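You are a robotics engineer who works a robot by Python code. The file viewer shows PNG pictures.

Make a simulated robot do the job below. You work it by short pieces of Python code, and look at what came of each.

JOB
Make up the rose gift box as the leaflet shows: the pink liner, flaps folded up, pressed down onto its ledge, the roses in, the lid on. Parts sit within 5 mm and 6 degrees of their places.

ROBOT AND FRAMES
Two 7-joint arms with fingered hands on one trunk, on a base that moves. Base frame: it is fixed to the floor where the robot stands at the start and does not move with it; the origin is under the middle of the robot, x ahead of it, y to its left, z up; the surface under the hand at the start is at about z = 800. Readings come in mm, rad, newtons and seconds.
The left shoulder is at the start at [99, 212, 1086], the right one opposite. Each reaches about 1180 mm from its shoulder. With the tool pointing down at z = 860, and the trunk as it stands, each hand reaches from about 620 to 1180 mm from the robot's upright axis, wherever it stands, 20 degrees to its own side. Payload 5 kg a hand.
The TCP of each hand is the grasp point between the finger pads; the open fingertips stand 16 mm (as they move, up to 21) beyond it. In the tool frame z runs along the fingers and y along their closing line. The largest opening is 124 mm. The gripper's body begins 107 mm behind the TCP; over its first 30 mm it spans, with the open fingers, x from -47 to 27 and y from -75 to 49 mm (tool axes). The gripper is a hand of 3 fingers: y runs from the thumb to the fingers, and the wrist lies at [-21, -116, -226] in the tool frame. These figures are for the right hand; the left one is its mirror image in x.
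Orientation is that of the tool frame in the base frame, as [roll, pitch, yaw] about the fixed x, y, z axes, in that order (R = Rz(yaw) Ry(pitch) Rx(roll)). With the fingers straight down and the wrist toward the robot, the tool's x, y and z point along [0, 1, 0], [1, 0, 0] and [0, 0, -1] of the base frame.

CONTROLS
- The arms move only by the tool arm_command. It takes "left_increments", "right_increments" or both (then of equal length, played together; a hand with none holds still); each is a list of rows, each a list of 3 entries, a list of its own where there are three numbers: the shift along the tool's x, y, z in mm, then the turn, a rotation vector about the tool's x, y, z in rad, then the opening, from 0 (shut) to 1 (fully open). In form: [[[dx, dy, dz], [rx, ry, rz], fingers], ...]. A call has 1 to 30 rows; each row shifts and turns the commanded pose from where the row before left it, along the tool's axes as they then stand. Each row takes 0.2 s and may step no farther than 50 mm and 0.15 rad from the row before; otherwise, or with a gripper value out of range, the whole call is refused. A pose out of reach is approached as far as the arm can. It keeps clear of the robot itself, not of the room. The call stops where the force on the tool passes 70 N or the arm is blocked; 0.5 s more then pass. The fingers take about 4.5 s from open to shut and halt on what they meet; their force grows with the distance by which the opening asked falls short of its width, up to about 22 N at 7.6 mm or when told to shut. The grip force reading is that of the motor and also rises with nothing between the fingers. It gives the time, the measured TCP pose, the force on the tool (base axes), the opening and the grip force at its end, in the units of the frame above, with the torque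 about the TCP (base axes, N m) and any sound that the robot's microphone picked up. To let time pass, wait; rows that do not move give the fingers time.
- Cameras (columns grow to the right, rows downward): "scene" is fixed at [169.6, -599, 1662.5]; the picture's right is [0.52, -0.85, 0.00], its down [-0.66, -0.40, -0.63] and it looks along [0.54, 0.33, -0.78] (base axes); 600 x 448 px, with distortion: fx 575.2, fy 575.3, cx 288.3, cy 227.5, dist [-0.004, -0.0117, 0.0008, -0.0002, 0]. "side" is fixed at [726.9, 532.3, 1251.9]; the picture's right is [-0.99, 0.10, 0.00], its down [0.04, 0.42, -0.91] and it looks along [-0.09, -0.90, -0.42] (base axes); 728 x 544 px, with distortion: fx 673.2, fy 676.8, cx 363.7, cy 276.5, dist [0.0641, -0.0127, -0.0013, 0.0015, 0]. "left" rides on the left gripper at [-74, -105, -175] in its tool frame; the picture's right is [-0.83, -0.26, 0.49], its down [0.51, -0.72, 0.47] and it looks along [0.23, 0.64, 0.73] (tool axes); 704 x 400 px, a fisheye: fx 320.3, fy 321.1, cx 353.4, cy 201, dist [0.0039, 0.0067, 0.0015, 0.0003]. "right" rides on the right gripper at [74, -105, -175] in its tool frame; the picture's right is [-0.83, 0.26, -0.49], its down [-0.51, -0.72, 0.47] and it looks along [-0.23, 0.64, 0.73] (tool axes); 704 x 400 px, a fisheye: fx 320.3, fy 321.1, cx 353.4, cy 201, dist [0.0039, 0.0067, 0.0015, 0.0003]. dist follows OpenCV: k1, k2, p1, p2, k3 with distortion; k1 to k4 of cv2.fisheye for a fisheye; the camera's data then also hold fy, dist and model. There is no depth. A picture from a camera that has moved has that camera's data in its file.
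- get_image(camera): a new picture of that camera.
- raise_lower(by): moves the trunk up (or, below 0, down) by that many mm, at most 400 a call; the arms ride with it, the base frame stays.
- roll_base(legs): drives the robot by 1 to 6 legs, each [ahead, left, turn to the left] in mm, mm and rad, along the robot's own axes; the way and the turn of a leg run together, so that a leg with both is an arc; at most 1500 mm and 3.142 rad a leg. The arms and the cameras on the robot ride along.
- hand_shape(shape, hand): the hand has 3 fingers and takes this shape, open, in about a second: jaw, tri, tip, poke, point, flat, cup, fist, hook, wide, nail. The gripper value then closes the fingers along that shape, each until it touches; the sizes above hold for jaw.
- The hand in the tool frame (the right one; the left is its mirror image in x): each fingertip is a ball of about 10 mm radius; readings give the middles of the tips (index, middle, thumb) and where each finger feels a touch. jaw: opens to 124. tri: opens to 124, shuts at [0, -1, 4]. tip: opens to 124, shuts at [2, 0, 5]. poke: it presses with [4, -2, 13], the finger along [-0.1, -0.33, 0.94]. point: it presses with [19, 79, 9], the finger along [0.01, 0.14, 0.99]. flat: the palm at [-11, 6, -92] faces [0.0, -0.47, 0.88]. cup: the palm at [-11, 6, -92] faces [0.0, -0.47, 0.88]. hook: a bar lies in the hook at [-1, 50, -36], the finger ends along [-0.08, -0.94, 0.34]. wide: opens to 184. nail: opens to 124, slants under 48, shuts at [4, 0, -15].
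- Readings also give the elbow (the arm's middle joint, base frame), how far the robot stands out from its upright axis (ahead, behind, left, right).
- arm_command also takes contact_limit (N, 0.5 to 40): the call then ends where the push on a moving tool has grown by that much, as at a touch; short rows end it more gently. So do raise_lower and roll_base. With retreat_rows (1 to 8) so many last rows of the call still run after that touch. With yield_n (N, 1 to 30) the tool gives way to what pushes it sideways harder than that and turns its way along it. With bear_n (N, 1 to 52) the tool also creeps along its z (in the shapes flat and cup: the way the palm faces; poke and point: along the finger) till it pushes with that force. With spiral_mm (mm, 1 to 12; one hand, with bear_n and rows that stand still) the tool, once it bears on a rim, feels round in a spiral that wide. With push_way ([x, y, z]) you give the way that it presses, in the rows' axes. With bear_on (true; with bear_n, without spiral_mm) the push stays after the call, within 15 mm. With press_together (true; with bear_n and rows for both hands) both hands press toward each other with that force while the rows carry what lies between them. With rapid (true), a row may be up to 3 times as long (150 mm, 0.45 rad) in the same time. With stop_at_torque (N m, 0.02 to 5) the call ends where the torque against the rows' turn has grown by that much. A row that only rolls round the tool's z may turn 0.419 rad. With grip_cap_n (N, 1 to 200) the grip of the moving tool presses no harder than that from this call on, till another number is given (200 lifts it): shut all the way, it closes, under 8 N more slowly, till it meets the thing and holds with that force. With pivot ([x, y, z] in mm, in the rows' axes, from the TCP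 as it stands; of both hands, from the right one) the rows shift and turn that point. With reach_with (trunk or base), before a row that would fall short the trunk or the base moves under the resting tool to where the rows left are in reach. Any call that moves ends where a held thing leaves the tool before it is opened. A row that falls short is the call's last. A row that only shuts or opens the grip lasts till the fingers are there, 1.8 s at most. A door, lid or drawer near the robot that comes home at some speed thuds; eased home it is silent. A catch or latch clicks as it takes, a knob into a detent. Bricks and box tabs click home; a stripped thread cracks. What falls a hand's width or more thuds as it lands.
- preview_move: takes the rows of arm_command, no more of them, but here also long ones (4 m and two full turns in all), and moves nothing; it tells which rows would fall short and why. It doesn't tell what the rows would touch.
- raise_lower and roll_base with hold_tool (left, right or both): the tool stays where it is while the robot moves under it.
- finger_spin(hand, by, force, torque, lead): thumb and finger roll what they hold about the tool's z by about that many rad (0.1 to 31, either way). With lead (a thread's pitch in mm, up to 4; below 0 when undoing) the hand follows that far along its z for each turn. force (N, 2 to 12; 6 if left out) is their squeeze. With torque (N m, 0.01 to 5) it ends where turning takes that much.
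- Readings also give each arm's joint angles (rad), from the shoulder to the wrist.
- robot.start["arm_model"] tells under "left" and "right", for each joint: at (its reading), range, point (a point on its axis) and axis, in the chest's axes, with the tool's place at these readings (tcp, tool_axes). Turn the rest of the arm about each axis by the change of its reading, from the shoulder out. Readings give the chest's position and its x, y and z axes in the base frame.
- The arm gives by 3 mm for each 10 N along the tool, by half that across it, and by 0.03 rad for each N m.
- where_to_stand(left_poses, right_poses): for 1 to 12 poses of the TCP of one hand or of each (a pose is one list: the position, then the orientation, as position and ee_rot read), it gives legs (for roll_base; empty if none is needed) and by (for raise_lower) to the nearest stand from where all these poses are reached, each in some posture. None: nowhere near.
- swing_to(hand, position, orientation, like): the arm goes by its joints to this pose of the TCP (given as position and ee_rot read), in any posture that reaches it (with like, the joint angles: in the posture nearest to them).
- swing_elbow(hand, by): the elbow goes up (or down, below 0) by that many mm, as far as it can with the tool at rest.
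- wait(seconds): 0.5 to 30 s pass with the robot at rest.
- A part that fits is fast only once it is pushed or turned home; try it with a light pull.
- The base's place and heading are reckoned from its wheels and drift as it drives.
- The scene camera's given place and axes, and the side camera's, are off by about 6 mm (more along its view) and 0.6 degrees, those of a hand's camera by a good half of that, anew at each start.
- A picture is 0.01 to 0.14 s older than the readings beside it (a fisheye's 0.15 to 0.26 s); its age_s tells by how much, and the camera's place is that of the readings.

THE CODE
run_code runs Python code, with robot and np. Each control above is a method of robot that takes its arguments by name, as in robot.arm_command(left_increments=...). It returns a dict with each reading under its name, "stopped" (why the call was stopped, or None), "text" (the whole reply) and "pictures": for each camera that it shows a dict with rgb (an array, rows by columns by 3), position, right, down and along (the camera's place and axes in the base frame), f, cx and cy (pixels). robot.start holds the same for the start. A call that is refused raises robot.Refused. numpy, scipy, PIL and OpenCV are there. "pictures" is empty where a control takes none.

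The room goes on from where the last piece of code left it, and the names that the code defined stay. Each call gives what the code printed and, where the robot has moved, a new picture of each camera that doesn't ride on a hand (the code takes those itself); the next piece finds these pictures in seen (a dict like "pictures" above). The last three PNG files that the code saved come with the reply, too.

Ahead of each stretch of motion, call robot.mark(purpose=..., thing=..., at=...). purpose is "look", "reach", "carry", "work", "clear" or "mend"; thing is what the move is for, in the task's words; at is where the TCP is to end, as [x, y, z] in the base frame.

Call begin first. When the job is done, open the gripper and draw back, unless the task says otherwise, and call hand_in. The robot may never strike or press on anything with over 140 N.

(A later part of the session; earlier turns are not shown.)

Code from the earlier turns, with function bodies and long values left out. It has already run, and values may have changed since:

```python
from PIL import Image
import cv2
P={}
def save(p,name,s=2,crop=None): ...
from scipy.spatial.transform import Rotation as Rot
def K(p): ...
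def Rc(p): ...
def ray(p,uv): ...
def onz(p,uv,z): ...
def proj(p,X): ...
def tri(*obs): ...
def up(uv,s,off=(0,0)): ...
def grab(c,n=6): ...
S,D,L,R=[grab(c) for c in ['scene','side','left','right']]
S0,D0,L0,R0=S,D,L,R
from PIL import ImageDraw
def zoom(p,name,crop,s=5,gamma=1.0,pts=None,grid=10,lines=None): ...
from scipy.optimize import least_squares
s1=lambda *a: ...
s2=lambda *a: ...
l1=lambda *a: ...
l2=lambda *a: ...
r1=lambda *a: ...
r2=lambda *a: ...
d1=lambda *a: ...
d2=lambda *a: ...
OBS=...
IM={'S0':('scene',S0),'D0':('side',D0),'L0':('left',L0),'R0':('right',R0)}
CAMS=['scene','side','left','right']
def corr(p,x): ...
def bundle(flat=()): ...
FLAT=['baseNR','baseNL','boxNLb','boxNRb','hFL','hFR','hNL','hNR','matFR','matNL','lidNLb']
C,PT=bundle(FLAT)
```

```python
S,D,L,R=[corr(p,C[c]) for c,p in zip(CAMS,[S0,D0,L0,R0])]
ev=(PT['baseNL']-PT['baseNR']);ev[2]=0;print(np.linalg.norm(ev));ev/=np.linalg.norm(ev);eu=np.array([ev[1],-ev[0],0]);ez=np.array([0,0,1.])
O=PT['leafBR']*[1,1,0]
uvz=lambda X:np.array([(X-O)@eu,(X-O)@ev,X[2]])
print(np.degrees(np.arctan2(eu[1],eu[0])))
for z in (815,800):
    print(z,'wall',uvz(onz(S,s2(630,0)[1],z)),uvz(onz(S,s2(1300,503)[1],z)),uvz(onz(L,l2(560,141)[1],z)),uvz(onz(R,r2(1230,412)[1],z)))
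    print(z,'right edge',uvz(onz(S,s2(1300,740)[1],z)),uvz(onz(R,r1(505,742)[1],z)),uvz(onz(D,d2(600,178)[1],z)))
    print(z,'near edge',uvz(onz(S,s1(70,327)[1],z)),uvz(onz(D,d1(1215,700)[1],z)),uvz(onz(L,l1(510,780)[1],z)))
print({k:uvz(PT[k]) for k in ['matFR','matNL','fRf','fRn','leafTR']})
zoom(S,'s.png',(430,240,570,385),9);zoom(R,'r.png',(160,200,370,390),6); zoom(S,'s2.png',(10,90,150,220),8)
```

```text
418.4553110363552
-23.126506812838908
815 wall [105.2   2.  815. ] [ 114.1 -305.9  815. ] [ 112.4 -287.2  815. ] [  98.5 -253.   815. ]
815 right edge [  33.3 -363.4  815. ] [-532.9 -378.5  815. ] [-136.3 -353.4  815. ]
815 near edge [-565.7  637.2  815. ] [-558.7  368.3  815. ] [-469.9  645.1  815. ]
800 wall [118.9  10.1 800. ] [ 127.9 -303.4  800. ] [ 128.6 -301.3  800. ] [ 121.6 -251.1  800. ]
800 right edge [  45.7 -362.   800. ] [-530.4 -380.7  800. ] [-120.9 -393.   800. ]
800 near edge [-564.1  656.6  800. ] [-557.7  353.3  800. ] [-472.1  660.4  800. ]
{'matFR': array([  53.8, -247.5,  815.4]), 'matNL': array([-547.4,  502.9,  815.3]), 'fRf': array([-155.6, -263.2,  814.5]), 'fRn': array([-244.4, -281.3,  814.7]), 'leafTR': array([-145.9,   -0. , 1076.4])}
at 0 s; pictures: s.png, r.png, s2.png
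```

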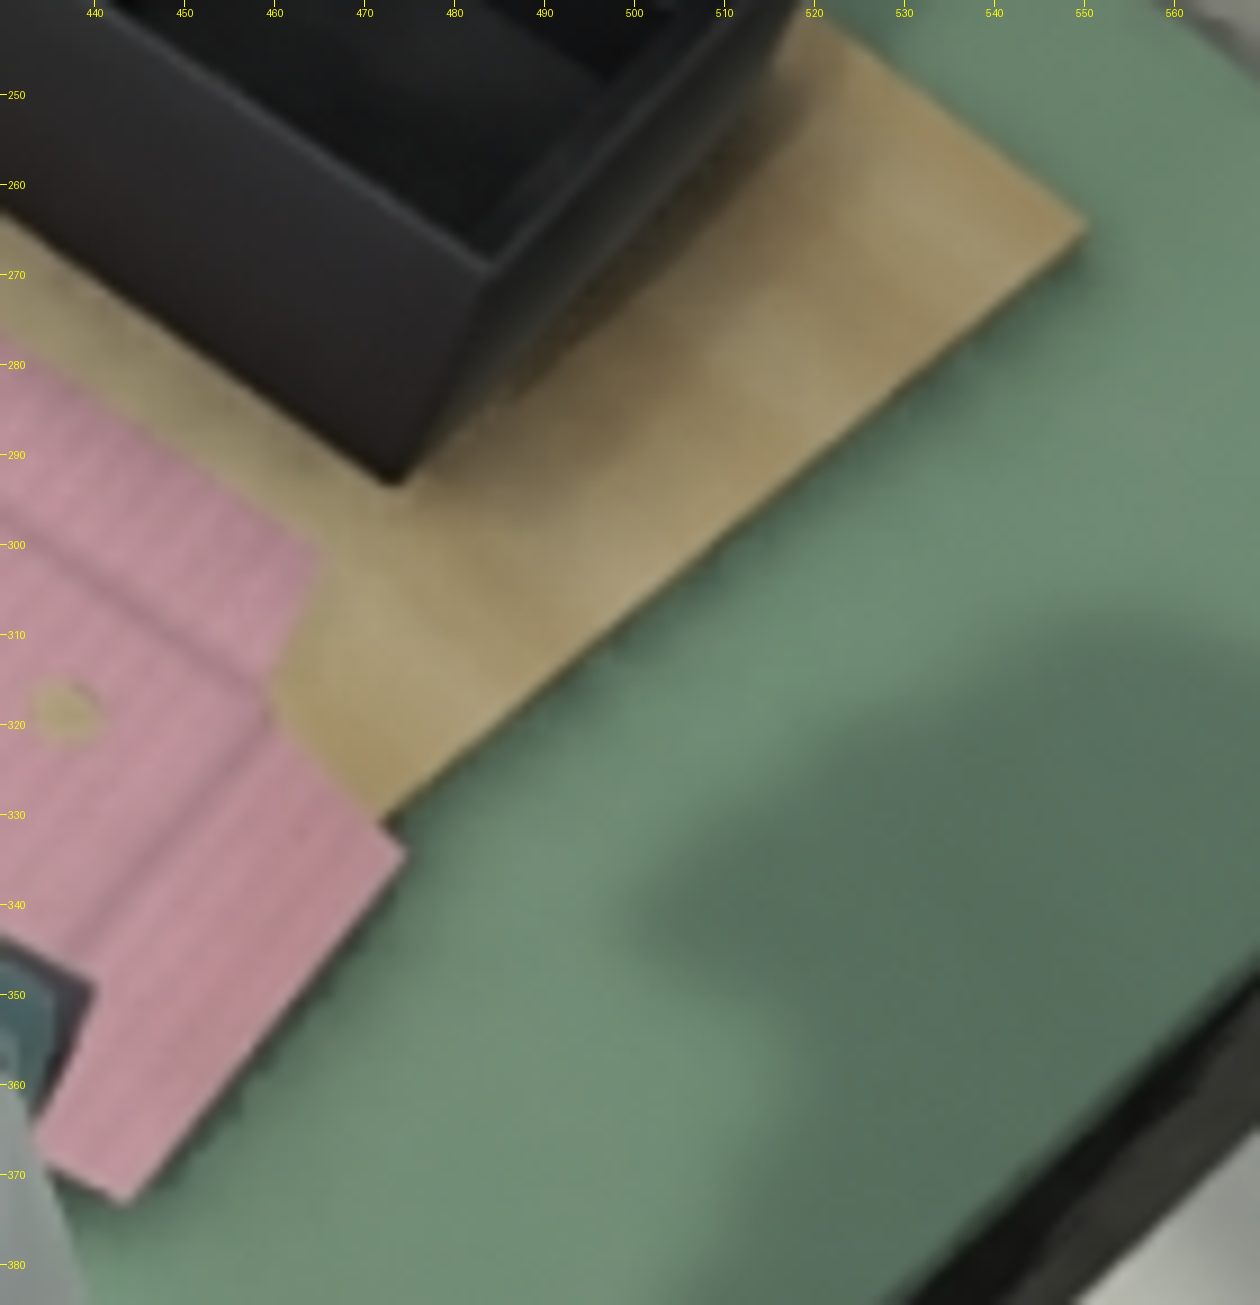

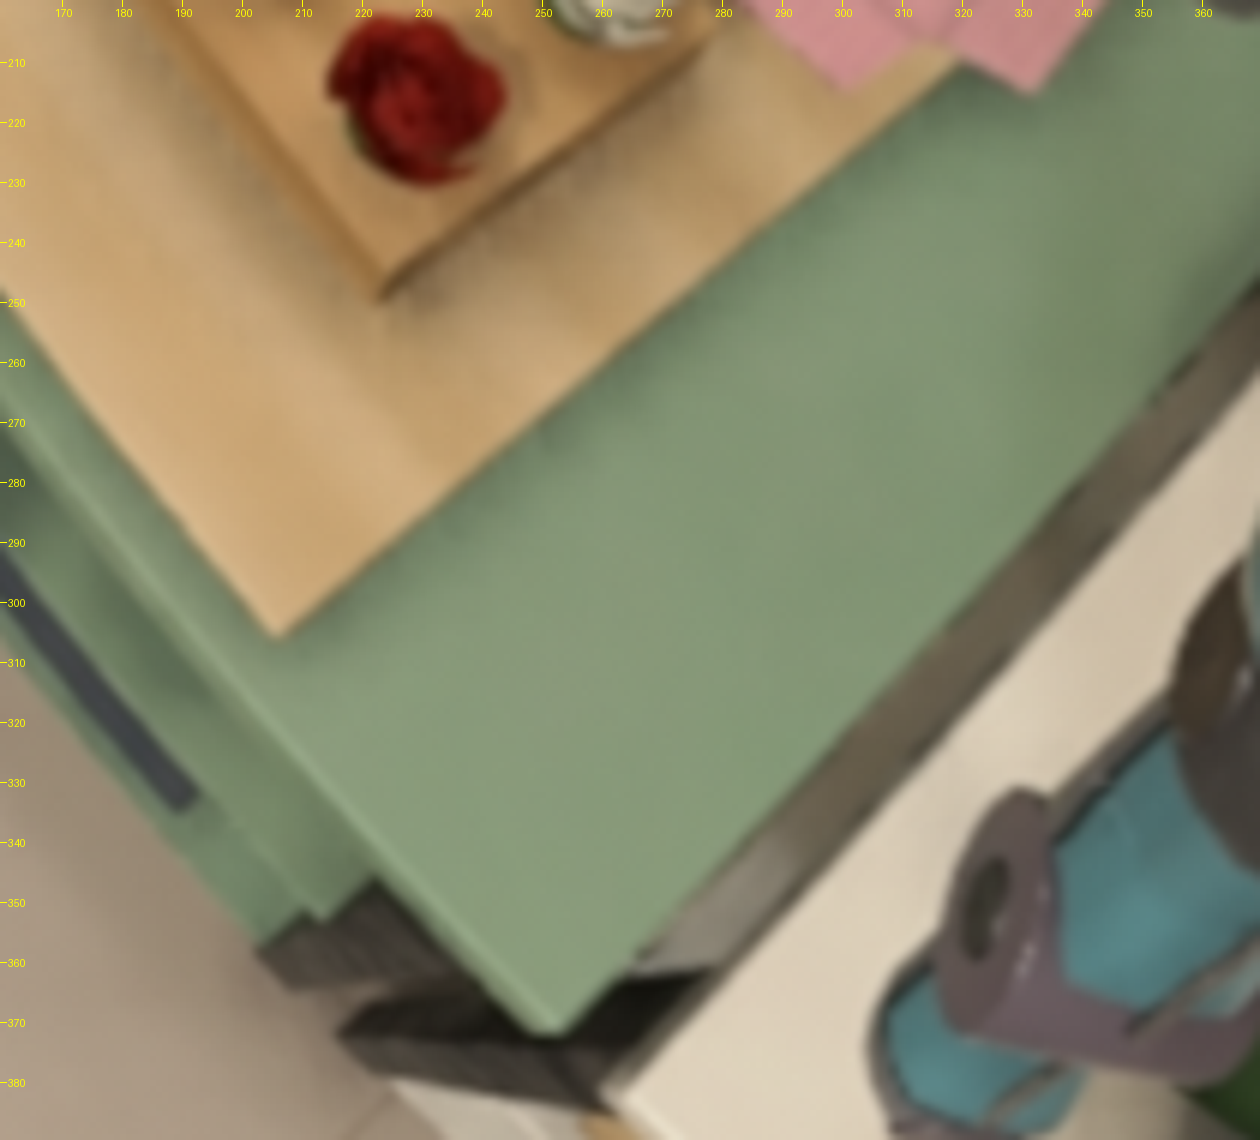

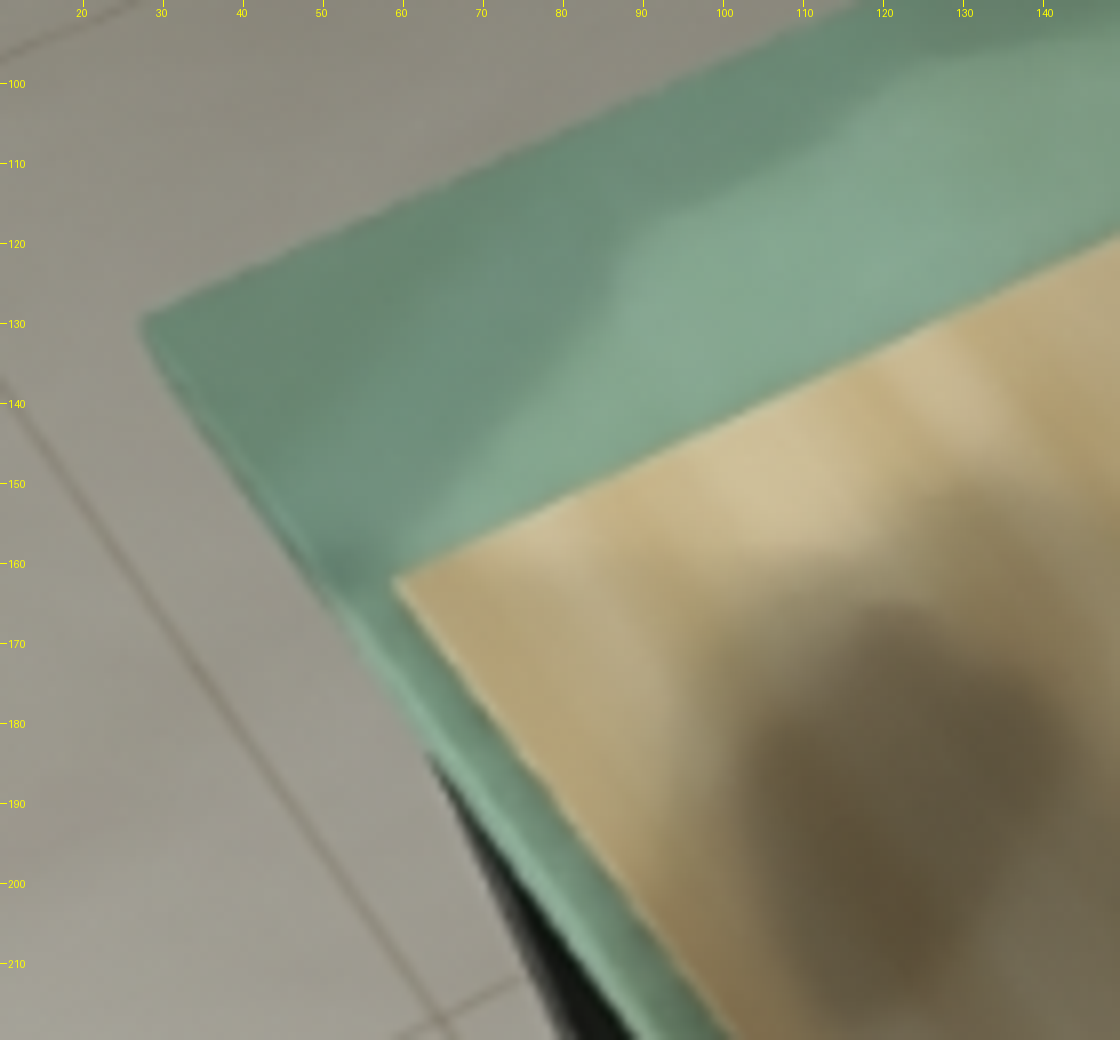

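```python
AM=robot.start['arm_model']; ST=dict(robot.start)
def rotm(a,t):
    x,y,z=a;Kx=np.array([[0,-z,y],[z,0,-x],[-y,x,0]]);return np.eye(3)+np.sin(t)*Kx+(1-np.cos(t))*Kx@Kx
def fk(h,q,st=None,dz=0):
    st=st or ST; m=AM[h]; Rm=np.array(st['chest axes'],float).T; t=np.array(st['chest position'],float)+[0,0,dz]; pts=[]
    for i in range(7):
        p=np.array(m['point'][i]);a=np.array(m['axis'][i]);a=a/np.linalg.norm(a)
        pts.append(Rm@p+t); r=rotm(a,q[i]-m['at'][i]); t=t+Rm@(p-r@p); Rm=Rm@r
    return Rm@np.array(m['tcp'])+t, Rm@np.array(m['tool_axes']).T, np.array(pts)
print(fk('left',ST['left_joint angles']))
def camat(h,pos,Rm):
    sg=-1 if h=='left' else 1
    return dict(position=pos+Rm@[74*sg,-105,-175],right=Rm@[-.83,.26*sg,-.49*sg],down=Rm@[-.51*sg,-.72,.47],along=Rm@[-.23*sg,.64,.73],f=320.3,fy=321.1,cx=353.4,cy=201.,dist=L0['dist'],model='fisheye')
W=lambda u,v,z:O+u*eu+v*ev+z*ez
LP=np.array([W(-146*t,v,820+256*t) for t in (0.05,.5,.9) for v in (15,210,405)])
ln=eu*.866+ez*.5
def handpts(h,pos,Rm):
    sg=-1 if h=='left' else 1
    q=np.array([[0,72,4,18],[0,-72,2,18],[0,70,-60,30],[0,-65,-60,25],[-10,-10,-120,55],[-21,-116,-226,65],[74,-105,-175,30]],float)
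    return pos+(q[:,:3]*[sg,1,1])@Rm.T,q[:,3]
def leafdist(X):
    a=uvz(X);t=np.clip(((a[0])*-146+(a[2]-820)*256)/(146**2+256**2),0,1);return np.linalg.norm(a-[-146*t,np.clip(a[1],0,420),820+256*t])
from scipy.optimize import minimize
def cost(q,h,rep=False):
    pos,Rm,pts=fk(h,q);c=camat(h,pos,Rm);uv=proj(c,LP)
    u=uv[:,0] if h=='left' else 707-uv[:,0]
    pen=np.sum(np.maximum(0,np.where(uv[:,1]>100,350+np.maximum(0,uv[:,1]-250)*.5,250)-u)**2+np.maximum(0,u-670)**2+np.maximum(0,10-uv[:,1])**2+np.maximum(0,uv[:,1]-390)**2)*.001
    d=c['position']-LP;r=np.linalg.norm(d,axis=1);res=320*(d@ln)/r**2
    hp,rad=handpts(h,pos,Rm); hp=np.r_[hp,np.linspace(pts[3],pts[5],5)];rad=np.r_[rad,[75]*5]
    cl=np.array([min(112-uvz(x)[0],leafdist(x))-k for x,k in zip(hp,rad)])
    pen+=np.sum(np.maximum(0,35-cl)**2)*.02
    dq=q-np.array(ST[h+'_joint angles'])
    if rep: print(np.round(q,2).tolist(),'cam',uvz(c['position']),'tcp',uvz(pos),'res',res.round(2).tolist(),'cl',cl.min().round(),'pen',round(pen,2),'\n',Rm.T.round(2).tolist(),'rot',np.degrees(Rot.from_matrix(Rm@Rot.from_euler('xyz',ST[h+'_ee_rot']).as_matrix().T).magnitude()))
    return pen-8*np.mean(np.minimum(res,.8))+0.25*dq@dq
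rng=np.random.default_rng(0);SOL={}
for h in ['left','right']:
    b=[(lo+.1,hi-.1) for lo,hi in AM[h]['range']];out=[]
    for k in range(10):
        q0=np.clip(np.array(ST[h+'_joint angles'])+rng.normal(0,.8,7),*np.array(b).T)
        s=minimize(cost,q0,args=(h,),bounds=b,method='SLSQP',options=dict(maxiter=80));out.append((s.fun,s.x))
    out.sort(key=lambda a:a[0]);SOL[h]=out
    for f_,x in out[:3]: print(h,round(f_,2),end=' ');cost(x,h,True)
```

```text
(array([ 746.5,  -64.1, 1120.1]), array([[-0.,  1.,  0.],
       [ 1.,  0.,  0.],
       [ 0.,  0., -1.]]), array([[  99.1,  127.9, 1085.7],
       [  99.1,  211.7, 1085.7],
       [ 237.3,  250.1, 1080. ],
       [ 568.3,  311.8, 1087.6],
       [ 612.4,  201.3, 1171.8],
       [ 630.7,  -43. , 1345.5],
       [ 663.8,  -42.9, 1301.6]]))
left -2.02 [2.56, -0.11, -1.59, 0.65, 1.88, -1.91, 2.03] cam [ -96.8  217.8 1306.6] tcp [-189.7  190.6 1112.3] res [0.19, 0.22, 0.19, 0.3, 0.39, 0.31, 0.47, 0.76, 0.5] cl 35.0 pen 0.0 
 [[-0.94, 0.33, 0.1], [0.2, 0.78, -0.6], [-0.27, -0.54, -0.8]] rot 80.48181774259446
left -2.02 [2.48, -0.15, -1.1, 0.42, 0.98, -1.91, 1.06] cam [-106.8  253.9 1348.3] tcp [-156.7  331.2 1151.7] res [0.16, 0.2, 0.18, 0.25, 0.33, 0.3, 0.37, 0.6, 0.49] cl 35.0 pen 0.02 
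 [[-0.57, 0.82, 0.05], [0.76, 0.55, -0.34], [-0.3, -0.16, -0.94]] rot 40.44825870035092
left -2.02 [2.48, -0.15, -1.09, 0.42, 0.97, -1.91, 1.06] cam [-106.8  255.2 1348.4] tcp [-156.3  332.1 1151.6] res [0.16, 0.2, 0.18, 0.25, 0.33, 0.3, 0.37, 0.6, 0.49] cl 35.0 pen 0.02 
 [[-0.57, 0.82, 0.04], [0.76, 0.55, -0.34], [-0.3, -0.16, -0.94]] rot 40.390763697688
right -2.39 [-0.64, 2.42, 1.39, 0.69, 2.06, -1.9, 1.2] cam [  35.1  -30.7 1240.3] tcp [ -84.   -19.3 1059.3] res [0.45, 0.34, 0.22, 0.77, 0.49, 0.27, 1.16, 0.63, 0.3] cl 37.0 pen 0.01 
 [[0.91, 0.41, 0.01], [0.22, -0.47, -0.85], [-0.34, 0.78, -0.52]] rot 85.95771703275265
right -2.37 [-0.7, 2.41, 1.52, 0.67, 1.97, -1.89, 1.13] cam [  37.   -36.7 1237.6] tcp [ -73.7  -22.2 1051.4] res [0.46, 0.34, 0.21, 0.78, 0.49, 0.26, 1.16, 0.62, 0.3] cl 35.0 pen 0.02 
 [[0.89, 0.45, 0.07], [0.29, -0.44, -0.85], [-0.35, 0.78, -0.52]] rot 82.49558810441933
right -2.21 [-0.46, 2.47, 0.95, 0.73, 2.37, -1.76, 1.02] cam [  14.6   -9.7 1268.3] tcp [ -90.1   -5.7 1078.2] res [0.4, 0.32, 0.21, 0.68, 0.48, 0.27, 1.09, 0.64, 0.31] cl 35.0 pen 0.01 
 [[0.85, 0.52, 0.09], [0.35, -0.44, -0.83], [-0.39, 0.74, -0.55]] rot 77.90704798653631
at 0 s; pictures: none, as the robot has not moved
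```

```python
zoom(R,'r.png',(0,60,240,400),4,0.7,grid=20)
for z in (0,60,120): print(z,onz(R,r1(150,715)[1],z),uvz(onz(R,r1(150,715)[1],z)))
for z in (150,250,350): print(z,onz(R,r1(45,595)[1],z),onz(R,r1(92,650)[1],z))
print('axis',uvz(np.zeros(3)))
def standst(u,v,hd):
    b=W(u,v,0);Rz=Rot.from_euler('z',hd).as_matrix();s=dict(robot.start)
    s['chest position']=b+Rz@np.array(robot.start['chest position']);s['chest axes']=(Rz@np.array(robot.start['chest axes']).T).T;return s
ST=standst(-960,-10,np.radians(-23.1))
for h in ['left']:
    b=[(lo+.1,hi-.1) for lo,hi in AM[h]['range']];out=[]
    for k in range(12):
        q0=np.clip(np.array(ST[h+'_joint angles'])+rng.normal(0,.8,7),*np.array(b).T)
        s=minimize(cost,q0,args=(h,),bounds=b,method='SLSQP',options=dict(maxiter=80));out.append((s.fun,s.x))
    out.sort(key=lambda a:a[0]);SOL[h]=out
    for f_,x in out[:6]: print(h,round(f_,2),end=' ');cost(x,h,True)
```

```text
0 [  97.3 -128.5    0. ] [-906.6  -47.5    0. ]
60 [ 105.3 -145.5   60. ] [-892.5  -59.9   60. ]
120 [ 113.3 -162.4  120. ] [-878.5  -72.4  120. ]
150 [166.3  95.1 150. ] [146.  -30.9 150. ]
250 [175.3  43.2 250. ] [156.8 -71.7 250. ]
350 [184.3  -8.8 350. ] [ 167.6 -112.4  350. ]
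axis [-1046.5    32.5     0. ]
left -2.89 [2.71, 0.62, -1.96, 0.87, 1.85, -1.91, 1.11] cam [ -13.5  328.  1312.1] tcp [-108.5  376.3 1123. ] res [0.23, 0.31, 0.32, 0.32, 0.5, 0.53, 0.41, 0.77, 0.84] cl 40.0 pen 0.05 
 [[-0.49, 0.86, 0.16], [0.65, 0.48, -0.58], [-0.57, -0.18, -0.8]] rot 49.1333921041088
left -2.82 [2.5, 0.76, -1.57, 0.87, 1.7, -1.91, 1.07] cam [ -21.6  414.2 1281.5] tcp [-103.9  425.3 1080.9] res [0.19, 0.28, 0.34, 0.25, 0.43, 0.59, 0.3, 0.63, 1.03] cl 35.0 pen 0.03 
 [[-0.5, 0.87, -0.01], [0.64, 0.36, -0.67], [-0.58, -0.34, -0.74]] rot 51.36990499429432
left -2.82 [2.57, 0.7, -1.77, 0.78, 1.83, -1.91, 1.03] cam [  -7.4  411.9 1272.4] tcp [-103.5  423.4 1078.1] res [0.2, 0.3, 0.36, 0.26, 0.47, 0.64, 0.31, 0.66, 1.08] cl 35.0 pen 0.04 
 [[-0.5, 0.86, 0.05], [0.6, 0.39, -0.7], [-0.63, -0.32, -0.71]] rot 54.05643145520558
left -2.73 [2.51, 0.65, -1.71, 0.6, 1.79, -1.91, 0.88] cam [   6.5  440.  1266.7] tcp [ -84.5  444.7 1069.7] res [0.2, 0.3, 0.39, 0.25, 0.45, 0.67, 0.3, 0.61, 1.09] cl 35.0 pen 0.05 
 [[-0.47, 0.88, 0.0], [0.61, 0.33, -0.72], [-0.63, -0.34, -0.69]] rot 53.59150790812043
left -2.56 [2.29, 0.51, -0.96, 0.72, 1.16, -1.89, -0.18] cam [ -77.   306.5 1288.1] tcp [ -43.3  368.  1082.6] res [0.18, 0.24, 0.24, 0.27, 0.43, 0.43, 0.37, 0.77, 0.77] cl 38.0 pen 0.0 
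 [[0.67, 0.74, -0.02], [0.65, -0.6, -0.46], [-0.36, 0.29, -0.89]] rot 50.111969368226774
left -2.56 [2.32, 0.53, -0.76, 0.27, 1.04, -1.91, 0.54] cam [   9.2  498.1 1246.7] tcp [ -48.   476.8 1038.4] res [0.17, 0.28, 0.39, 0.21, 0.39, 0.67, 0.24, 0.5, 1.05] cl 42.0 pen 0.03 
 [[-0.39, 0.89, -0.23], [0.7, 0.12, -0.71], [-0.6, -0.43, -0.67]] rot 50.88341590409218
at 0 s; pictures: r.png
```

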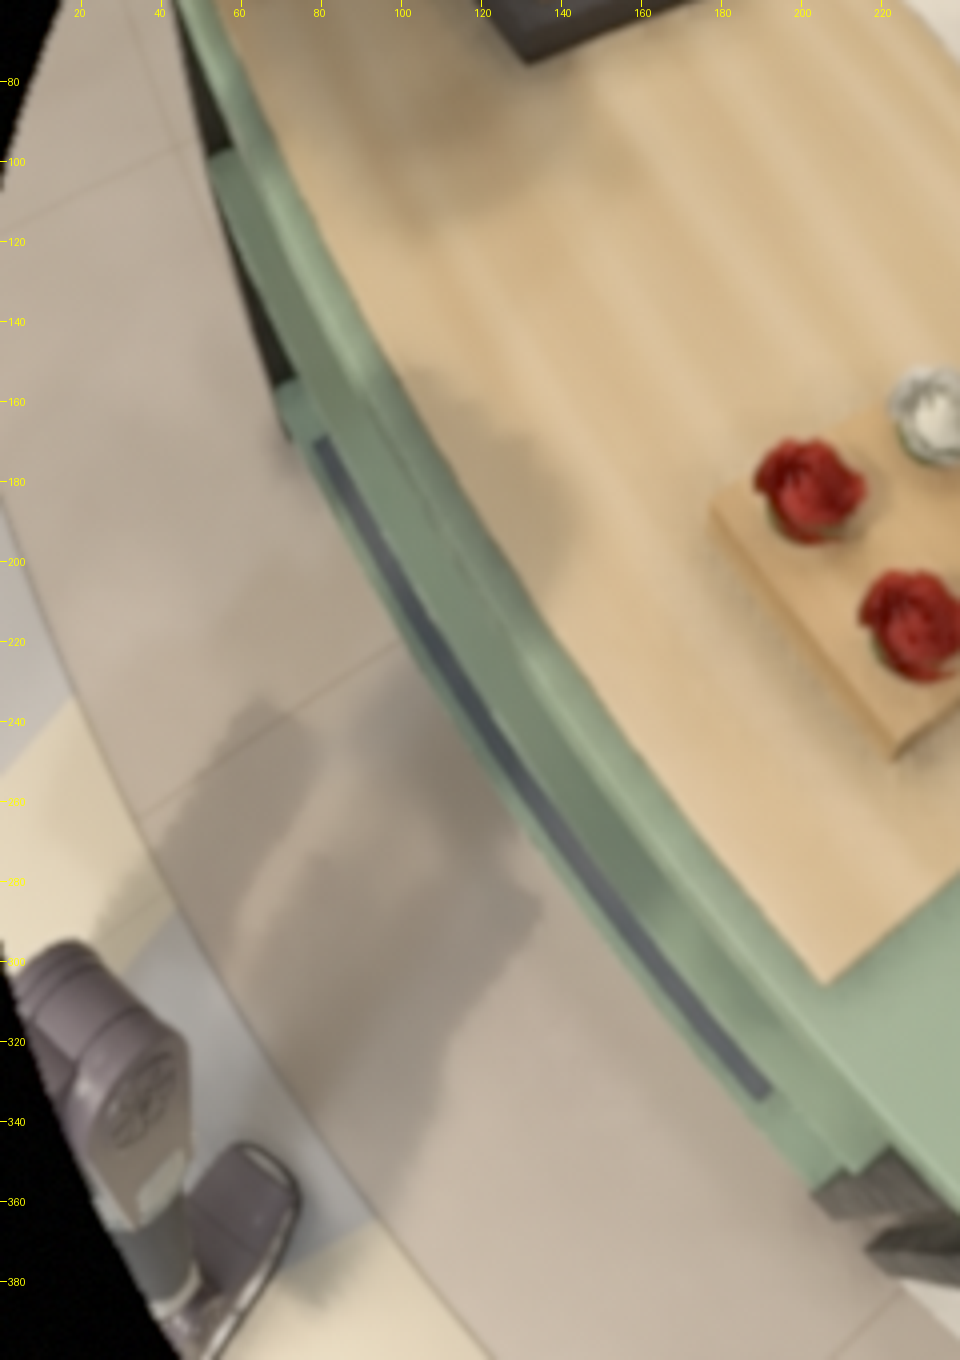

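```python
def ori(yaw,tilt=0,roll=0):
    a=np.radians(yaw);y=np.array([np.cos(a),np.sin(a),0]);z=np.array([0,0,-1.]);M=np.c_[np.cross(y,z),y,z]
    return M@rotm([1,0,0],-np.radians(tilt))@rotm([0,1,0],np.radians(roll))   # tilt>0: fingers point toward +y, thumb side lower
def ik(h,pos,Rm,st,q0,w=.02):
    rg=np.array(AM[h]['range']);mid=rg.mean(1);hw=(rg[:,1]-rg[:,0])/2
    def f(q):
        p,M,pts=fk(h,q,st);return np.r_[(p-pos)/100,Rot.from_matrix(M@Rm.T).as_rotvec()*3,w*((q-mid)/hw)**3,.1*w*(q-q0)]
    s=least_squares(f,np.clip(q0,rg[:,0]+.01,rg[:,1]-.01),bounds=rg.T,max_nfev=60);q=s.x
    return q,np.linalg.norm(f(q)[:6])*100,np.min(np.minimum(q-rg[:,0],rg[:,1]-q)),fk(h,q,st)[2][3]
poses=dict(liner=([665,-585,825],ori(78,15)),over=([836,-606,915],ori(76)),press=([850,-548,860],ori(76)),
 roseN=([480,-455,865],ori(30)),roseNup=([480,-455,960],ori(30)),roseF=([570,-410,865],ori(30)),place=([870,-580,890],ori(31)),place2=([830,-520,890],ori(121)),place3=([830,-520,890],ori(-59)),lid=([728,-76,825],ori(73)),lidon=([850,-548,880],ori(76)))
for u,v,hd in [(-850,-30,-23),(-880,0,-23),(-880,0,-35),(-900,-60,-23)]:
    st=standst(u,v,np.radians(hd));print(u,v,hd)
    for n,(p_,M) in poses.items():
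        q,e,m,el=ik('right',np.array(p_,float),M,st,np.array(robot.start['right_joint angles']));print('  ',n,round(e,1),round(m,2),np.round(q,2).tolist(),uvz(el))
```

```text
-850 -30 -23
   liner 0.0 0.59 [1.46, 0.99, -0.73, 1.81, 2.05, -1.41, -1.11] [-522.9 -627.2  913.6]
   over 0.0 0.16 [-0.73, 2.4, 1.35, 1.38, 2.34, -1.26, -1.22] [-378.9 -536.9 1155.6]
   press 0.0 0.11 [-0.79, 2.46, 1.34, 1.44, 2.29, -1.14, -1.17] [-359.9 -515.9 1134.7]
   roseN 57.7 0.0 [0.3, 2.44, 0.05, 2.51, 2.52, -0.13, -0.59] [-596.2 -547.7 1421.3]
   roseNup 45.1 0.0 [0.56, 2.26, 0.18, 2.51, 2.29, -0.49, -0.19] [-693.  -605.4 1393. ]
   roseF 13.2 0.0 [-0.26, 2.16, 0.84, 2.51, 1.28, -0.65, 0.69] [-511.3 -624.7 1247.3]
   place 0.0 0.21 [-0.64, 2.36, 1.21, 1.63, 1.9, -0.77, -0.21] [-399.  -554.3 1179.5]
   place2 18.3 0.0 [-0.9, 2.57, 1.57, 1.35, 2.24, -1.65, -1.69] [-329.5 -471.  1102.9]
   place3 0.0 0.0 [-0.63, 2.57, 1.26, 1.91, 1.17, -1.59, 1.96] [-346.6 -472.6 1203. ]
   lid 133.9 0.0 [-1.1, 2.57, 1.57, 2.2, 1.4, -0.7, -0.02] [-334.3 -471.1 1019.8]
   lidon 0.0 0.11 [-0.77, 2.46, 1.35, 1.44, 2.3, -1.16, -1.15] [-361.2 -516.3 1142.4]
-880 0 -23
   liner 0.0 0.55 [1.51, 0.98, -0.77, 1.7, 2.08, -1.46, -1.18] [-542.5 -595.3  923.7]
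   over 0.0 0.14 [-0.75, 2.43, 1.37, 1.25, 2.35, -1.33, -1.3] [-400.4 -497.3 1149.5]
   press 0.0 0.09 [-0.81, 2.47, 1.35, 1.32, 2.31, -1.2, -1.25] [-385.3 -480.2 1128.8]
   roseN 29.8 0.0 [0.34, 2.1, 0.12, 2.51, 1.74, -0.41, 0.06] [-673.7 -621.5 1310.8]
   roseNup 18.2 0.0 [0.56, 2.0, 0.24, 2.51, 1.97, -0.69, 0.02] [-729.6 -643.2 1288.7]
   roseF 0.0 0.03 [-0.3, 2.05, 0.87, 2.48, 1.32, -0.69, 0.55] [-568.6 -622.1 1215. ]
   place 0.0 0.2 [-0.67, 2.36, 1.22, 1.53, 1.97, -0.81, -0.33] [-425.5 -522.8 1171.3]
   place2 22.6 0.0 [-0.9, 2.57, 1.57, 1.26, 2.22, -1.7, -1.77] [-359.5 -441.  1102.6]
   place3 0.0 0.02 [-0.6, 2.54, 1.2, 1.85, 1.17, -1.51, 1.89] [-385.4 -452.6 1212.1]
   lid 110.2 0.0 [-1.07, 2.57, 1.57, 2.15, 1.47, -0.73, -0.09] [-362.9 -441.  1029.6]
   lidon 0.0 0.09 [-0.79, 2.47, 1.36, 1.32, 2.32, -1.23, -1.23] [-386.4 -480.4 1136.6]
-880 0 -35
   liner 0.0 0.52 [1.71, 0.71, -0.98, 1.57, 2.05, -1.49, -1.2] [-548.1 -583.   923.5]
   over 57.7 0.0 [-0.88, 2.57, 1.57, 1.33, 2.21, -1.26, -1.24] [-463.  -539.5 1112.5]
   press 72.8 0.0 [-0.95, 2.57, 1.57, 1.44, 2.14, -1.12, -1.18] [-462.2 -539.7 1082.1]
   roseN 0.0 0.0 [-0.32, 2.08, 0.9, 2.51, 1.45, -0.65, 0.32] [-693.2 -669.6 1216.2]
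   roseNup 0.0 0.04 [-0.09, 2.08, 0.93, 2.48, 1.81, -0.72, 0.17] [-726.7 -661.4 1264.7]
   roseF 0.0 0.14 [-0.52, 2.31, 1.13, 2.37, 1.36, -0.69, 0.51] [-579.1 -619.  1211.2]
   place 28.9 0.0 [-0.91, 2.57, 1.57, 1.48, 1.77, -0.91, -0.3] [-462.4 -539.7 1099.1]
   place2 130.6 0.0 [-0.9, 2.57, 1.57, 1.5, 2.22, -1.45, -1.79] [-462.6 -539.6 1104.2]
   place3 78.9 0.0 [-0.9, 2.57, 1.57, 1.9, 0.96, -1.52, 1.73] [-462.6 -539.6 1103.6]
   lid 204.1 0.0 [-1.14, 2.57, 1.57, 2.22, 1.48, -0.61, -0.24] [-470.3 -538.  1002.4]
   lidon 72.8 0.0 [-0.92, 2.57, 1.57, 1.44, 2.16, -1.13, -1.17] [-462.2 -539.7 1092.9]
-900 -60 -23
   liner 0.0 0.58 [1.56, 0.88, -0.82, 1.68, 2.02, -1.43, -1.11] [-524.6 -623.7  912.3]
   over 0.0 0.03 [-0.79, 2.53, 1.41, 1.19, 2.32, -1.31, -1.25] [-391.3 -515.5 1142.9]
   press 3.1 0.0 [-0.94, 2.57, 1.57, 1.26, 2.15, -1.26, -1.14] [-379.1 -501.  1086.2]
   roseN 23.8 0.0 [-0.02, 2.11, 0.55, 2.51, 1.44, -0.54, 0.47] [-617.9 -672.6 1275.3]
   roseNup 12.3 0.0 [0.18, 2.06, 0.65, 2.51, 1.77, -0.69, 0.32] [-667.4 -683.6 1292.3]
   roseF 0.0 0.08 [-0.44, 2.21, 1.03, 2.43, 1.24, -0.73, 0.72] [-519.3 -637.1 1217.8]
   place 0.0 0.1 [-0.71, 2.47, 1.28, 1.47, 1.92, -0.81, -0.25] [-411.9 -542.  1163.8]
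   place2 62.5 0.0 [-0.9, 2.57, 1.57, 1.33, 2.23, -1.58, -1.73] [-379.5 -501.  1103.3]
   place3 23.3 0.0 [-0.89, 2.57, 1.57, 1.8, 0.99, -1.7, 1.8] [-379.6 -501.  1106.2]
   lid 161.8 0.0 [-1.1, 2.57, 1.57, 2.13, 1.45, -0.65, -0.1] [-384.2 -501.1 1020.4]
   lidon 3.3 0.0 [-0.91, 2.57, 1.57, 1.25, 2.16, -1.27, -1.13] [-379.3 -501.  1096.7]
at 0 s; pictures: none, as the robot has not moved
```

```python
seed=np.array([1.5,.9,-.75,1.8,1.8,-1.4,-.3])
for u,v,hd in [(-880,0,-23),(-900,30,-23),(-900,40,-15),(-930,30,-23)]:
    st=standst(u,v,np.radians(hd));print(u,v,hd)
    for n,(p_,M) in poses.items():
        q,e,m,el=ik('right',np.array(p_,float),M,st,seed);print('  ',n,round(e,1),round(m,2),np.round(q,2).tolist(),uvz(el))
```

```text
-880 0 -23
   liner 0.0 0.58 [1.56, 1.01, -0.85, 1.7, 2.11, -1.43, -1.2] [-542.6 -601.4  938.6]
   over 0.0 0.39 [1.99, 0.67, -1.06, 1.25, 1.89, -1.61, -1.12] [-389.3 -481.3 1019.5]
   press 0.0 0.54 [1.98, 0.65, -1.18, 1.32, 1.9, -1.46, -1.09] [-384.9 -471.9 1008.6]
   roseN 29.8 0.0 [1.49, 1.41, -0.8, 2.51, 1.54, -1.06, 0.13] [-686.6 -679.6 1038. ]
   roseNup 18.2 0.0 [1.79, 1.39, -0.8, 2.51, 1.74, -1.22, 0.2] [-666.9 -677.1 1063.9]
   roseF 0.0 0.03 [1.77, 1.14, -1.08, 2.48, 1.3, -1.16, 0.39] [-566.3 -633.5 1006.6]
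   place 0.0 0.76 [1.9, 0.74, -1.05, 1.53, 1.49, -1.24, -0.25] [-417.1 -510.8  993. ]
   place2 0.0 0.21 [2.2, 0.5, -1.49, 1.16, 2.17, -1.8, -1.76] [-343.8 -410.4 1085.9]
   place3 0.0 0.32 [2.33, 0.64, -1.67, 1.85, 1.04, -1.68, 1.81] [-377.8 -467.9 1133.8]
   lid 0.0 0.58 [1.92, 0.26, -1.36, 1.93, 1.39, -1.15, -0.06] [-325.3 -298.1  961.2]
   lidon 0.0 0.53 [2.0, 0.65, -1.18, 1.32, 1.92, -1.48, -1.07] [-382.9 -471.8 1019.2]
-900 30 -23
   liner 0.0 0.54 [1.6, 1.01, -0.87, 1.61, 2.13, -1.47, -1.27] [-557.6 -571.3  947. ]
   over 0.0 0.39 [2.05, 0.67, -1.15, 1.15, 1.94, -1.61, -1.21] [-406.9 -452.4 1041.2]
   press 0.0 0.51 [1.99, 0.64, -1.19, 1.23, 1.92, -1.5, -1.16] [-403.  -440.7 1014.5]
   roseN 8.0 0.0 [1.35, 1.49, -0.68, 2.51, 1.54, -1.0, 0.07] [-738.9 -656.5 1059.1]
   roseNup 0.0 0.01 [1.66, 1.47, -0.69, 2.5, 1.73, -1.17, 0.13] [-722.6 -654.7 1071.3]
   roseF 0.0 0.08 [1.73, 1.2, -1.03, 2.43, 1.36, -1.13, 0.28] [-609.7 -615.1 1009.3]
   place 0.0 0.75 [1.91, 0.74, -1.04, 1.45, 1.52, -1.25, -0.33] [-436.9 -481.4  995.5]
   place2 0.0 0.17 [2.21, 0.5, -1.51, 1.07, 2.17, -1.84, -1.84] [-363.  -378.5 1091.2]
   place3 0.0 0.34 [2.3, 0.68, -1.63, 1.81, 1.01, -1.67, 1.73] [-406.5 -453.1 1121.2]
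   lid 0.0 0.58 [1.91, 0.32, -1.34, 1.93, 1.43, -1.16, -0.12] [-352.2 -296.   958.7]
   lidon 0.0 0.49 [2.02, 0.64, -1.19, 1.23, 1.93, -1.51, -1.15] [-401.2 -440.6 1025.1]
-900 40 -15
   liner 0.0 0.54 [1.35, 1.19, -0.62, 1.66, 2.17, -1.46, -1.29] [-560.9 -566.7  956.8]
   over 0.0 0.42 [2.04, 0.9, -1.17, 1.25, 2.0, -1.58, -1.21] [-404.9 -462.2 1048.1]
   press 0.0 0.52 [1.94, 0.86, -1.13, 1.33, 1.94, -1.49, -1.14] [-398.8 -448.  1011.9]
   roseN 20.0 0.0 [0.2, 1.2, 0.63, 2.51, 1.57, -1.3, -0.05] [-745.7 -609.7  933.3]
   roseNup 8.8 0.0 [1.6, 1.83, -0.73, 2.51, 1.91, -0.96, -0.05] [-772.3 -628.9 1163.9]
   roseF 0.0 0.03 [1.33, 1.43, -0.64, 2.49, 1.41, -1.07, 0.25] [-627.4 -610.4 1036.5]
   place 0.0 0.78 [1.86, 0.97, -1.01, 1.54, 1.56, -1.22, -0.32] [-435.8 -488.3 1005.2]
   place2 0.0 0.18 [2.2, 0.73, -1.5, 1.2, 2.17, -1.82, -1.8] [-354.8 -392.7 1087.6]
   place3 0.0 0.3 [2.27, 0.9, -1.59, 1.9, 0.98, -1.7, 1.72] [-399.4 -457.1 1107. ]
   lid 0.0 0.48 [1.87, 0.51, -1.28, 2.04, 1.41, -1.16, -0.07] [-332.3 -296.6  955.1]
   lidon 0.0 0.5 [1.97, 0.86, -1.14, 1.33, 1.95, -1.5, -1.13] [-397.  -448.3 1023.4]
-930 30 -23
   liner 0.0 0.51 [1.66, 0.96, -0.91, 1.51, 2.13, -1.5, -1.29] [-563.7 -556.3  949.4]
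   over 0.1 0.34 [2.05, 0.59, -1.08, 1.0, 1.87, -1.67, -1.27] [-416.5 -419.4 1038.3]
   press 0.0 0.45 [1.98, 0.57, -1.12, 1.1, 1.86, -1.56, -1.21] [-415.6 -409.8 1008.6]
   roseN 0.0 0.04 [1.27, 1.4, -0.57, 2.47, 1.5, -1.08, 0.08] [-746.2 -649.8 1024.6]
   roseNup 0.0 0.07 [1.73, 1.41, -0.77, 2.44, 1.71, -1.2, 0.11] [-725.7 -649.1 1061.3]
   roseF 0.0 0.16 [1.75, 1.16, -1.05, 2.36, 1.37, -1.14, 0.24] [-623.6 -606.9 1005.3]
   place 0.0 0.76 [1.95, 0.69, -1.06, 1.34, 1.53, -1.25, -0.39] [-450.1 -462.3 1004. ]
   place2 0.0 0.13 [2.22, 0.42, -1.52, 0.91, 2.15, -1.88, -1.92] [-379.4 -344.8 1094. ]
   place3 0.0 0.36 [2.28, 0.65, -1.61, 1.72, 0.99, -1.64, 1.68] [-427.5 -440.3 1115.2]
   lid 0.0 0.65 [1.91, 0.31, -1.32, 1.86, 1.46, -1.16, -0.19] [-381.  -292.7  959.7]
   lidon 0.0 0.47 [2.04, 0.58, -1.19, 1.09, 1.92, -1.54, -1.21] [-414.3 -414.  1031.1]
at 0 s; pictures: none, as the robot has not moved
```

```python
ST=standst(-925,30,np.radians(-23.1))
def cost2(q):
    pos,Rm,pts=fk('left',q);hp,rad=handpts('left',pos,Rm)
    return cost(q,'left')-.15*np.sum((q-np.array(ST['left_joint angles']))**2)+.02*np.sum(np.maximum(0,1105-(hp[:,2]-rad))**2)
b=[(lo+.1,hi-.1) for lo,hi in AM['left']['range']];b[3]=(.5,2.4);out=[]
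for k in range(14):
    q0=np.clip(np.array([2.6,.6,-1.8,.87,1.8,-1.9,1.1])+rng.normal(0,.5,7),*np.array(b).T)
    s=minimize(cost2,q0,bounds=b,method='SLSQP',options=dict(maxiter=100));out.append((s.fun,s.x))
out.sort(key=lambda a:a[0])
for f_,x in out[:6]: print(round(f_,2),end=' ');cost(x,'left',True)
from scipy.spatial.transform import Slerp
CUR={h:(np.array(robot.start[h+'_position'],float),Rot.from_euler('xyz',robot.start[h+'_ee_rot']).as_matrix(),1.0) for h in('left','right')}
def path(h,wps,step=35,rstep=.11,n=None,start=None,ease=True,smooth=0):
    ks=[start or CUR[h]]
    for w in wps: ks.append((np.array(w[0],float),ks[-1][1] if len(w)<2 or w[1] is None else w[1],ks[-1][2] if len(w)<3 else w[2]))
    ln_=[max(np.linalg.norm(b[0]-a[0])/step,Rot.from_matrix(a[1].T@b[1]).magnitude()/rstep,1e-3) for a,b in zip(ks,ks[1:])]
    s=np.r_[0,np.cumsum(ln_)]; N=n or max(1,int(np.ceil(s[-1]+(1 if ease and s[-1]>1.5 else 0))))
    w=np.ones(N)
    if ease and N>2: w[0]=w[-1]=.5
    t=np.clip(np.cumsum(w)/w.sum()*s[-1],0,s[-1]); sl=Slerp(s,Rot.from_matrix([k[1] for k in ks]))
    ps=np.array([np.interp(t,s,[k[0][i] for k in ks]) for i in range(3)]).T
    for _ in range(smooth):
        e=np.r_[[ks[0][0]],ps]; ps[:-1]=.25*e[:-2]+.5*e[1:-1]+.25*e[2:]
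    return [(ps[i],sl(t[i]).as_matrix(),float(np.interp(t[i],s,[k[2] for k in ks]))) for i in range(N)]
def rows(h,pp):
    a=CUR[h];o=[]
    for b in pp:
        o.append([(a[1].T@(b[0]-a[0])).tolist(),Rot.from_matrix(a[1].T@b[1]).as_rotvec().tolist(),float(np.clip(b[2],0,1))]);a=b
    return o
```

```text
-3.5 [2.86, 0.34, -2.43, 0.78, 2.16, -1.91, 1.0] cam [  31.6  253.4 1329.7] tcp [ -77.   339.2 1162.6] res [0.3, 0.36, 0.33, 0.42, 0.57, 0.5, 0.56, 0.84, 0.7] cl 49.0 pen 0.02 
 [[-0.42, 0.84, 0.34], [0.68, 0.54, -0.51], [-0.61, 0.02, -0.79]] rot 48.85057932258649
-3.5 [2.86, 0.34, -2.43, 0.78, 2.16, -1.91, 1.0] cam [  31.7  253.4 1329.7] tcp [ -77.   339.2 1162.6] res [0.3, 0.36, 0.33, 0.42, 0.57, 0.5, 0.56, 0.84, 0.7] cl 49.0 pen 0.02 
 [[-0.42, 0.84, 0.34], [0.68, 0.54, -0.51], [-0.61, 0.02, -0.79]] rot 48.85635757826086
-3.5 [2.86, 0.34, -2.43, 0.78, 2.16, -1.91, 1.0] cam [  31.6  253.3 1329.7] tcp [ -77.   339.2 1162.6] res [0.3, 0.36, 0.33, 0.42, 0.57, 0.5, 0.56, 0.84, 0.7] cl 49.0 pen 0.02 
 [[-0.42, 0.84, 0.34], [0.68, 0.54, -0.51], [-0.61, 0.02, -0.79]] rot 48.845702620769565
-3.49 [2.86, 0.35, -2.41, 0.8, 2.14, -1.91, 1.01] cam [  29.7  254.2 1330.5] tcp [ -78.1  339.8 1162.6] res [0.29, 0.36, 0.33, 0.42, 0.56, 0.5, 0.55, 0.84, 0.7] cl 52.0 pen 0.02 
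 [[-0.42, 0.85, 0.33], [0.68, 0.53, -0.5], [-0.6, 0.01, -0.8]] rot 48.63761960947406
-3.47 [2.78, 0.47, -2.03, 0.91, 2.45, -1.91, 2.07] cam [  47.   273.7 1339.9] tcp [ -79.1  200.2 1179.3] res [0.29, 0.36, 0.35, 0.41, 0.56, 0.52, 0.52, 0.8, 0.72] cl 35.0 pen 0.0 
 [[-0.88, 0.37, 0.29], [0.03, 0.66, -0.75], [-0.47, -0.65, -0.59]] rot 90.23458971394138
-3.47 [2.77, 0.48, -2.02, 0.92, 2.43, -1.91, 2.12] cam [  46.2  275.7 1339.2] tcp [ -78.5  199.8 1178.6] res [0.29, 0.36, 0.35, 0.41, 0.56, 0.52, 0.52, 0.8, 0.72] cl 36.0 pen 0.0 
 [[-0.89, 0.33, 0.3], [0.0, 0.67, -0.74], [-0.45, -0.66, -0.6]] rot 91.78097923000054
at 0 s; pictures: none, as the robot has not moved
```

```python
qL=np.array([2.8,.38,-2.32,.82,2.1,-1.9,1.0]);cost(qL,'left',True)
pL,ML,pts=fk('left',qL,robot.start);print(pL,pts)
for t in np.linspace(0,1,6):
    a=fk('left',np.array(robot.start['left_joint angles'])*(1-t)+t*qL,robot.start);hp,rad=handpts('left',a[0],a[1]);print(a[0],a[2][3],min(leafdist(x)-k for x,k in zip(hp,rad)))
rw=rows('left',path('left',[(pL,ML)],step=40))
print(len(rw),robot.preview_move(left_increments=rw)['text'])
```

```text
[2.8, 0.38, -2.32, 0.82, 2.1, -1.9, 1.0] cam [  34.6  246.5 1294. ] tcp [ -74.5  329.9 1125.9] res [0.32, 0.4, 0.36, 0.46, 0.64, 0.54, 0.6, 0.96, 0.76] cl 41.0 pen 1.48 
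 [[-0.36, 0.87, 0.33], [0.68, 0.49, -0.55], [-0.64, 0.02, -0.77]] rot 48.658292097707815
[ 850.7  299.5 1125.9] [[  99.1  127.9 1085.7]
 [  99.1  211.7 1085.7]
 [ 209.3  265.  1160.7]
 [ 488.2  364.7 1321. ]
 [ 630.3  356.6 1352.8]
 [ 921.   283.2 1369.7]
 [ 909.1  296.6 1317.8]]
[ 746.5  -64.1 1120.1] [ 568.3  311.8 1087.6] 110.97881194620905
[ 766.3  -38.8 1059.9] [ 564.1  317.5 1138.6] 75.84570413157277
[ 789.8   22.1 1026.7] [ 553.9  325.7 1187.6] 74.88107444863101
[ 814.6  104.7 1026.6] [ 537.9  336.4 1234.5] 88.81617854645594
[ 836.7  199.1 1060.2] [ 516.   349.5 1279.1] 138.53383756146874
[ 850.7  299.5 1125.9] [ 488.2  364.7 1321. ] 275.73729800596163
12 every row is in reach
left fingertips at the last pose, as now bent (base frame): [[887.0, 343.0, 1081.0], [869.0, 359.0, 1088.0], [820.0, 247.0, 1164.0]]
at 0 s; pictures: scene, side
```

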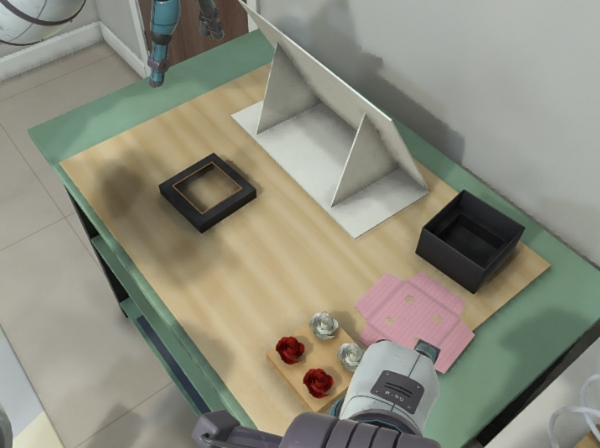

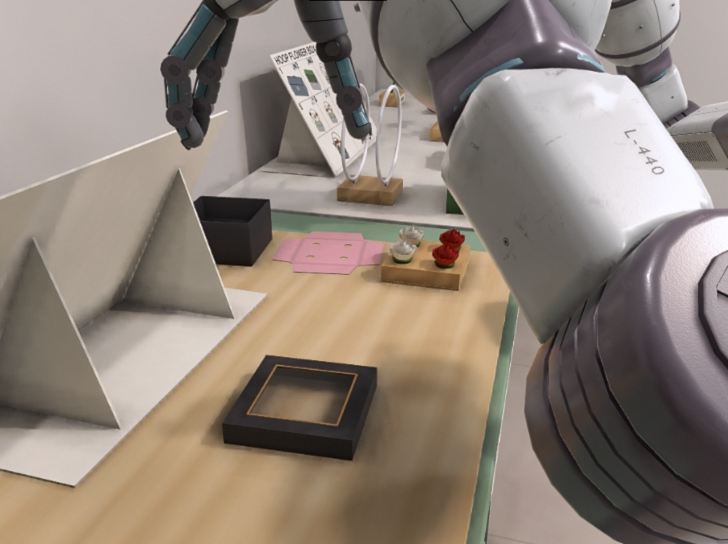

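```python
pL,ML,pts=fk('left',out[0][1],robot.start);ML=Rot.from_matrix(ML).as_matrix()
def brief(r,h):
    print('stop',r['stopped'],'t',r['clock'],{k[len(h)+1:]:(np.round(v,3).tolist() if not isinstance(v,(str,dict)) and k[len(h)+1:] in('position','ee_rot','force','moment') else v) for k,v in r.items() if k.startswith(h+'_')},{k:v for k,v in r.items() if 'sound' in k or 'hear' in k})
def meas(r,h): return np.array(r[h+'_position'],float),Rot.from_euler('xyz',r[h+'_ee_rot']).as_matrix()
def go(h,pp,quiet=False,**kw):
    global LAST
    r=robot.arm_command(**{h+'_increments':rows(h,pp)},**kw);LAST=r
    CUR[h]=pp[-1] if not(r['stopped'] or 'bear_n' in kw) else (*meas(r,h),pp[-1][2])
    if not quiet: brief(r,h)
    return r
pp=path('left',[(pL,ML)],step=40)
t=robot.preview_move(left_increments=rows('left',pp))['text'];print(t)
if 'every row' in t:
    robot.mark(purpose='look',thing='leaflet',at=pL.tolist())
    r=go('left',pp);print(r['text'])
    L1=grab('left',3);save(L1,'l.png')
```

```text
every row is in reach
left fingertips at the last pose, as now bent (base frame): [[883.0, 356.0, 1121.0], [865.0, 371.0, 1128.0], [819.0, 254.0, 1198.0]]
stop None t 2.9 {'position': [848.9, 308.8, 1165.5], 'ee_rot': [-2.572, -0.339, 2.431], 'force': [0.2, -0.5, -0.8], 'moment': [0.05, -0.02, 0.01], 'opening': 123.7, 'grasp_force': 0.0, 'shape': 'jaw', 'fingertips': [[-9.0, 70.9, 3.8], [15.6, 71.8, 5.3], [-0.6, -71.4, 1.7]], 'joint angles': [2.775, 0.405, -2.131, 0.777, 1.915, -2.007, 1.049], 'elbow': [488.1, 374.0, 1314.8]} {}
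clock: 2.9
left_position: [848.9, 308.8, 1165.5]
left_ee_rot: [-2.572, -0.339, 2.431]
left_force: [0.2, -0.5, -0.8]
left_moment: [0.05, -0.02, 0.01]
left_opening: 123.7
left_grasp_force: 0.0
left_shape: jaw
left_fingertips: [[-9.0, 70.9, 3.8], [15.6, 71.8, 5.3], [-0.6, -71.4, 1.7]]
left_joint angles: [2.775, 0.405, -2.131, 0.777, 1.915, -2.007, 1.049]
left_elbow: [488.1, 374.0, 1314.8]
right_position: [374.1, -560.4, 1094.1]
right_ee_rot: [-3.141, 0.0, 1.571]
right_force: [-0.5, -0.9, 0.1]
right_moment: [0.01, 0.03, 0.0]
right_opening: 123.9
right_grasp_force: 0.1
right_shape: jaw
right_fingertips: [[8.7, 71.0, 3.9], [-16.1, 72.4, 4.9], [0.1, -71.5, 1.9]]
right_joint angles: [0.155, 1.169, 1.485, 2.243, 1.644, -1.937, 0.293]
right_elbow: [31.3, -666.1, 947.9]
left joints allow a turn about the tool's z of: [2.094, -0.175]
trunk travel left (down, up): [-275.0, 289.0]
robot x, y, heading: [0.0, -1.6, -0.004]
stands out: [981.0, 297.0, 461.0, 739.0]
chest position: [82.8, -0.0, 1097.5]
chest axes: [[0.8073, 0.0, -0.5902], [0.0, 1.0, 0.0], [0.5902, 0.0001, 0.8073]]
at 3 s; pictures: scene, side, l.png
```

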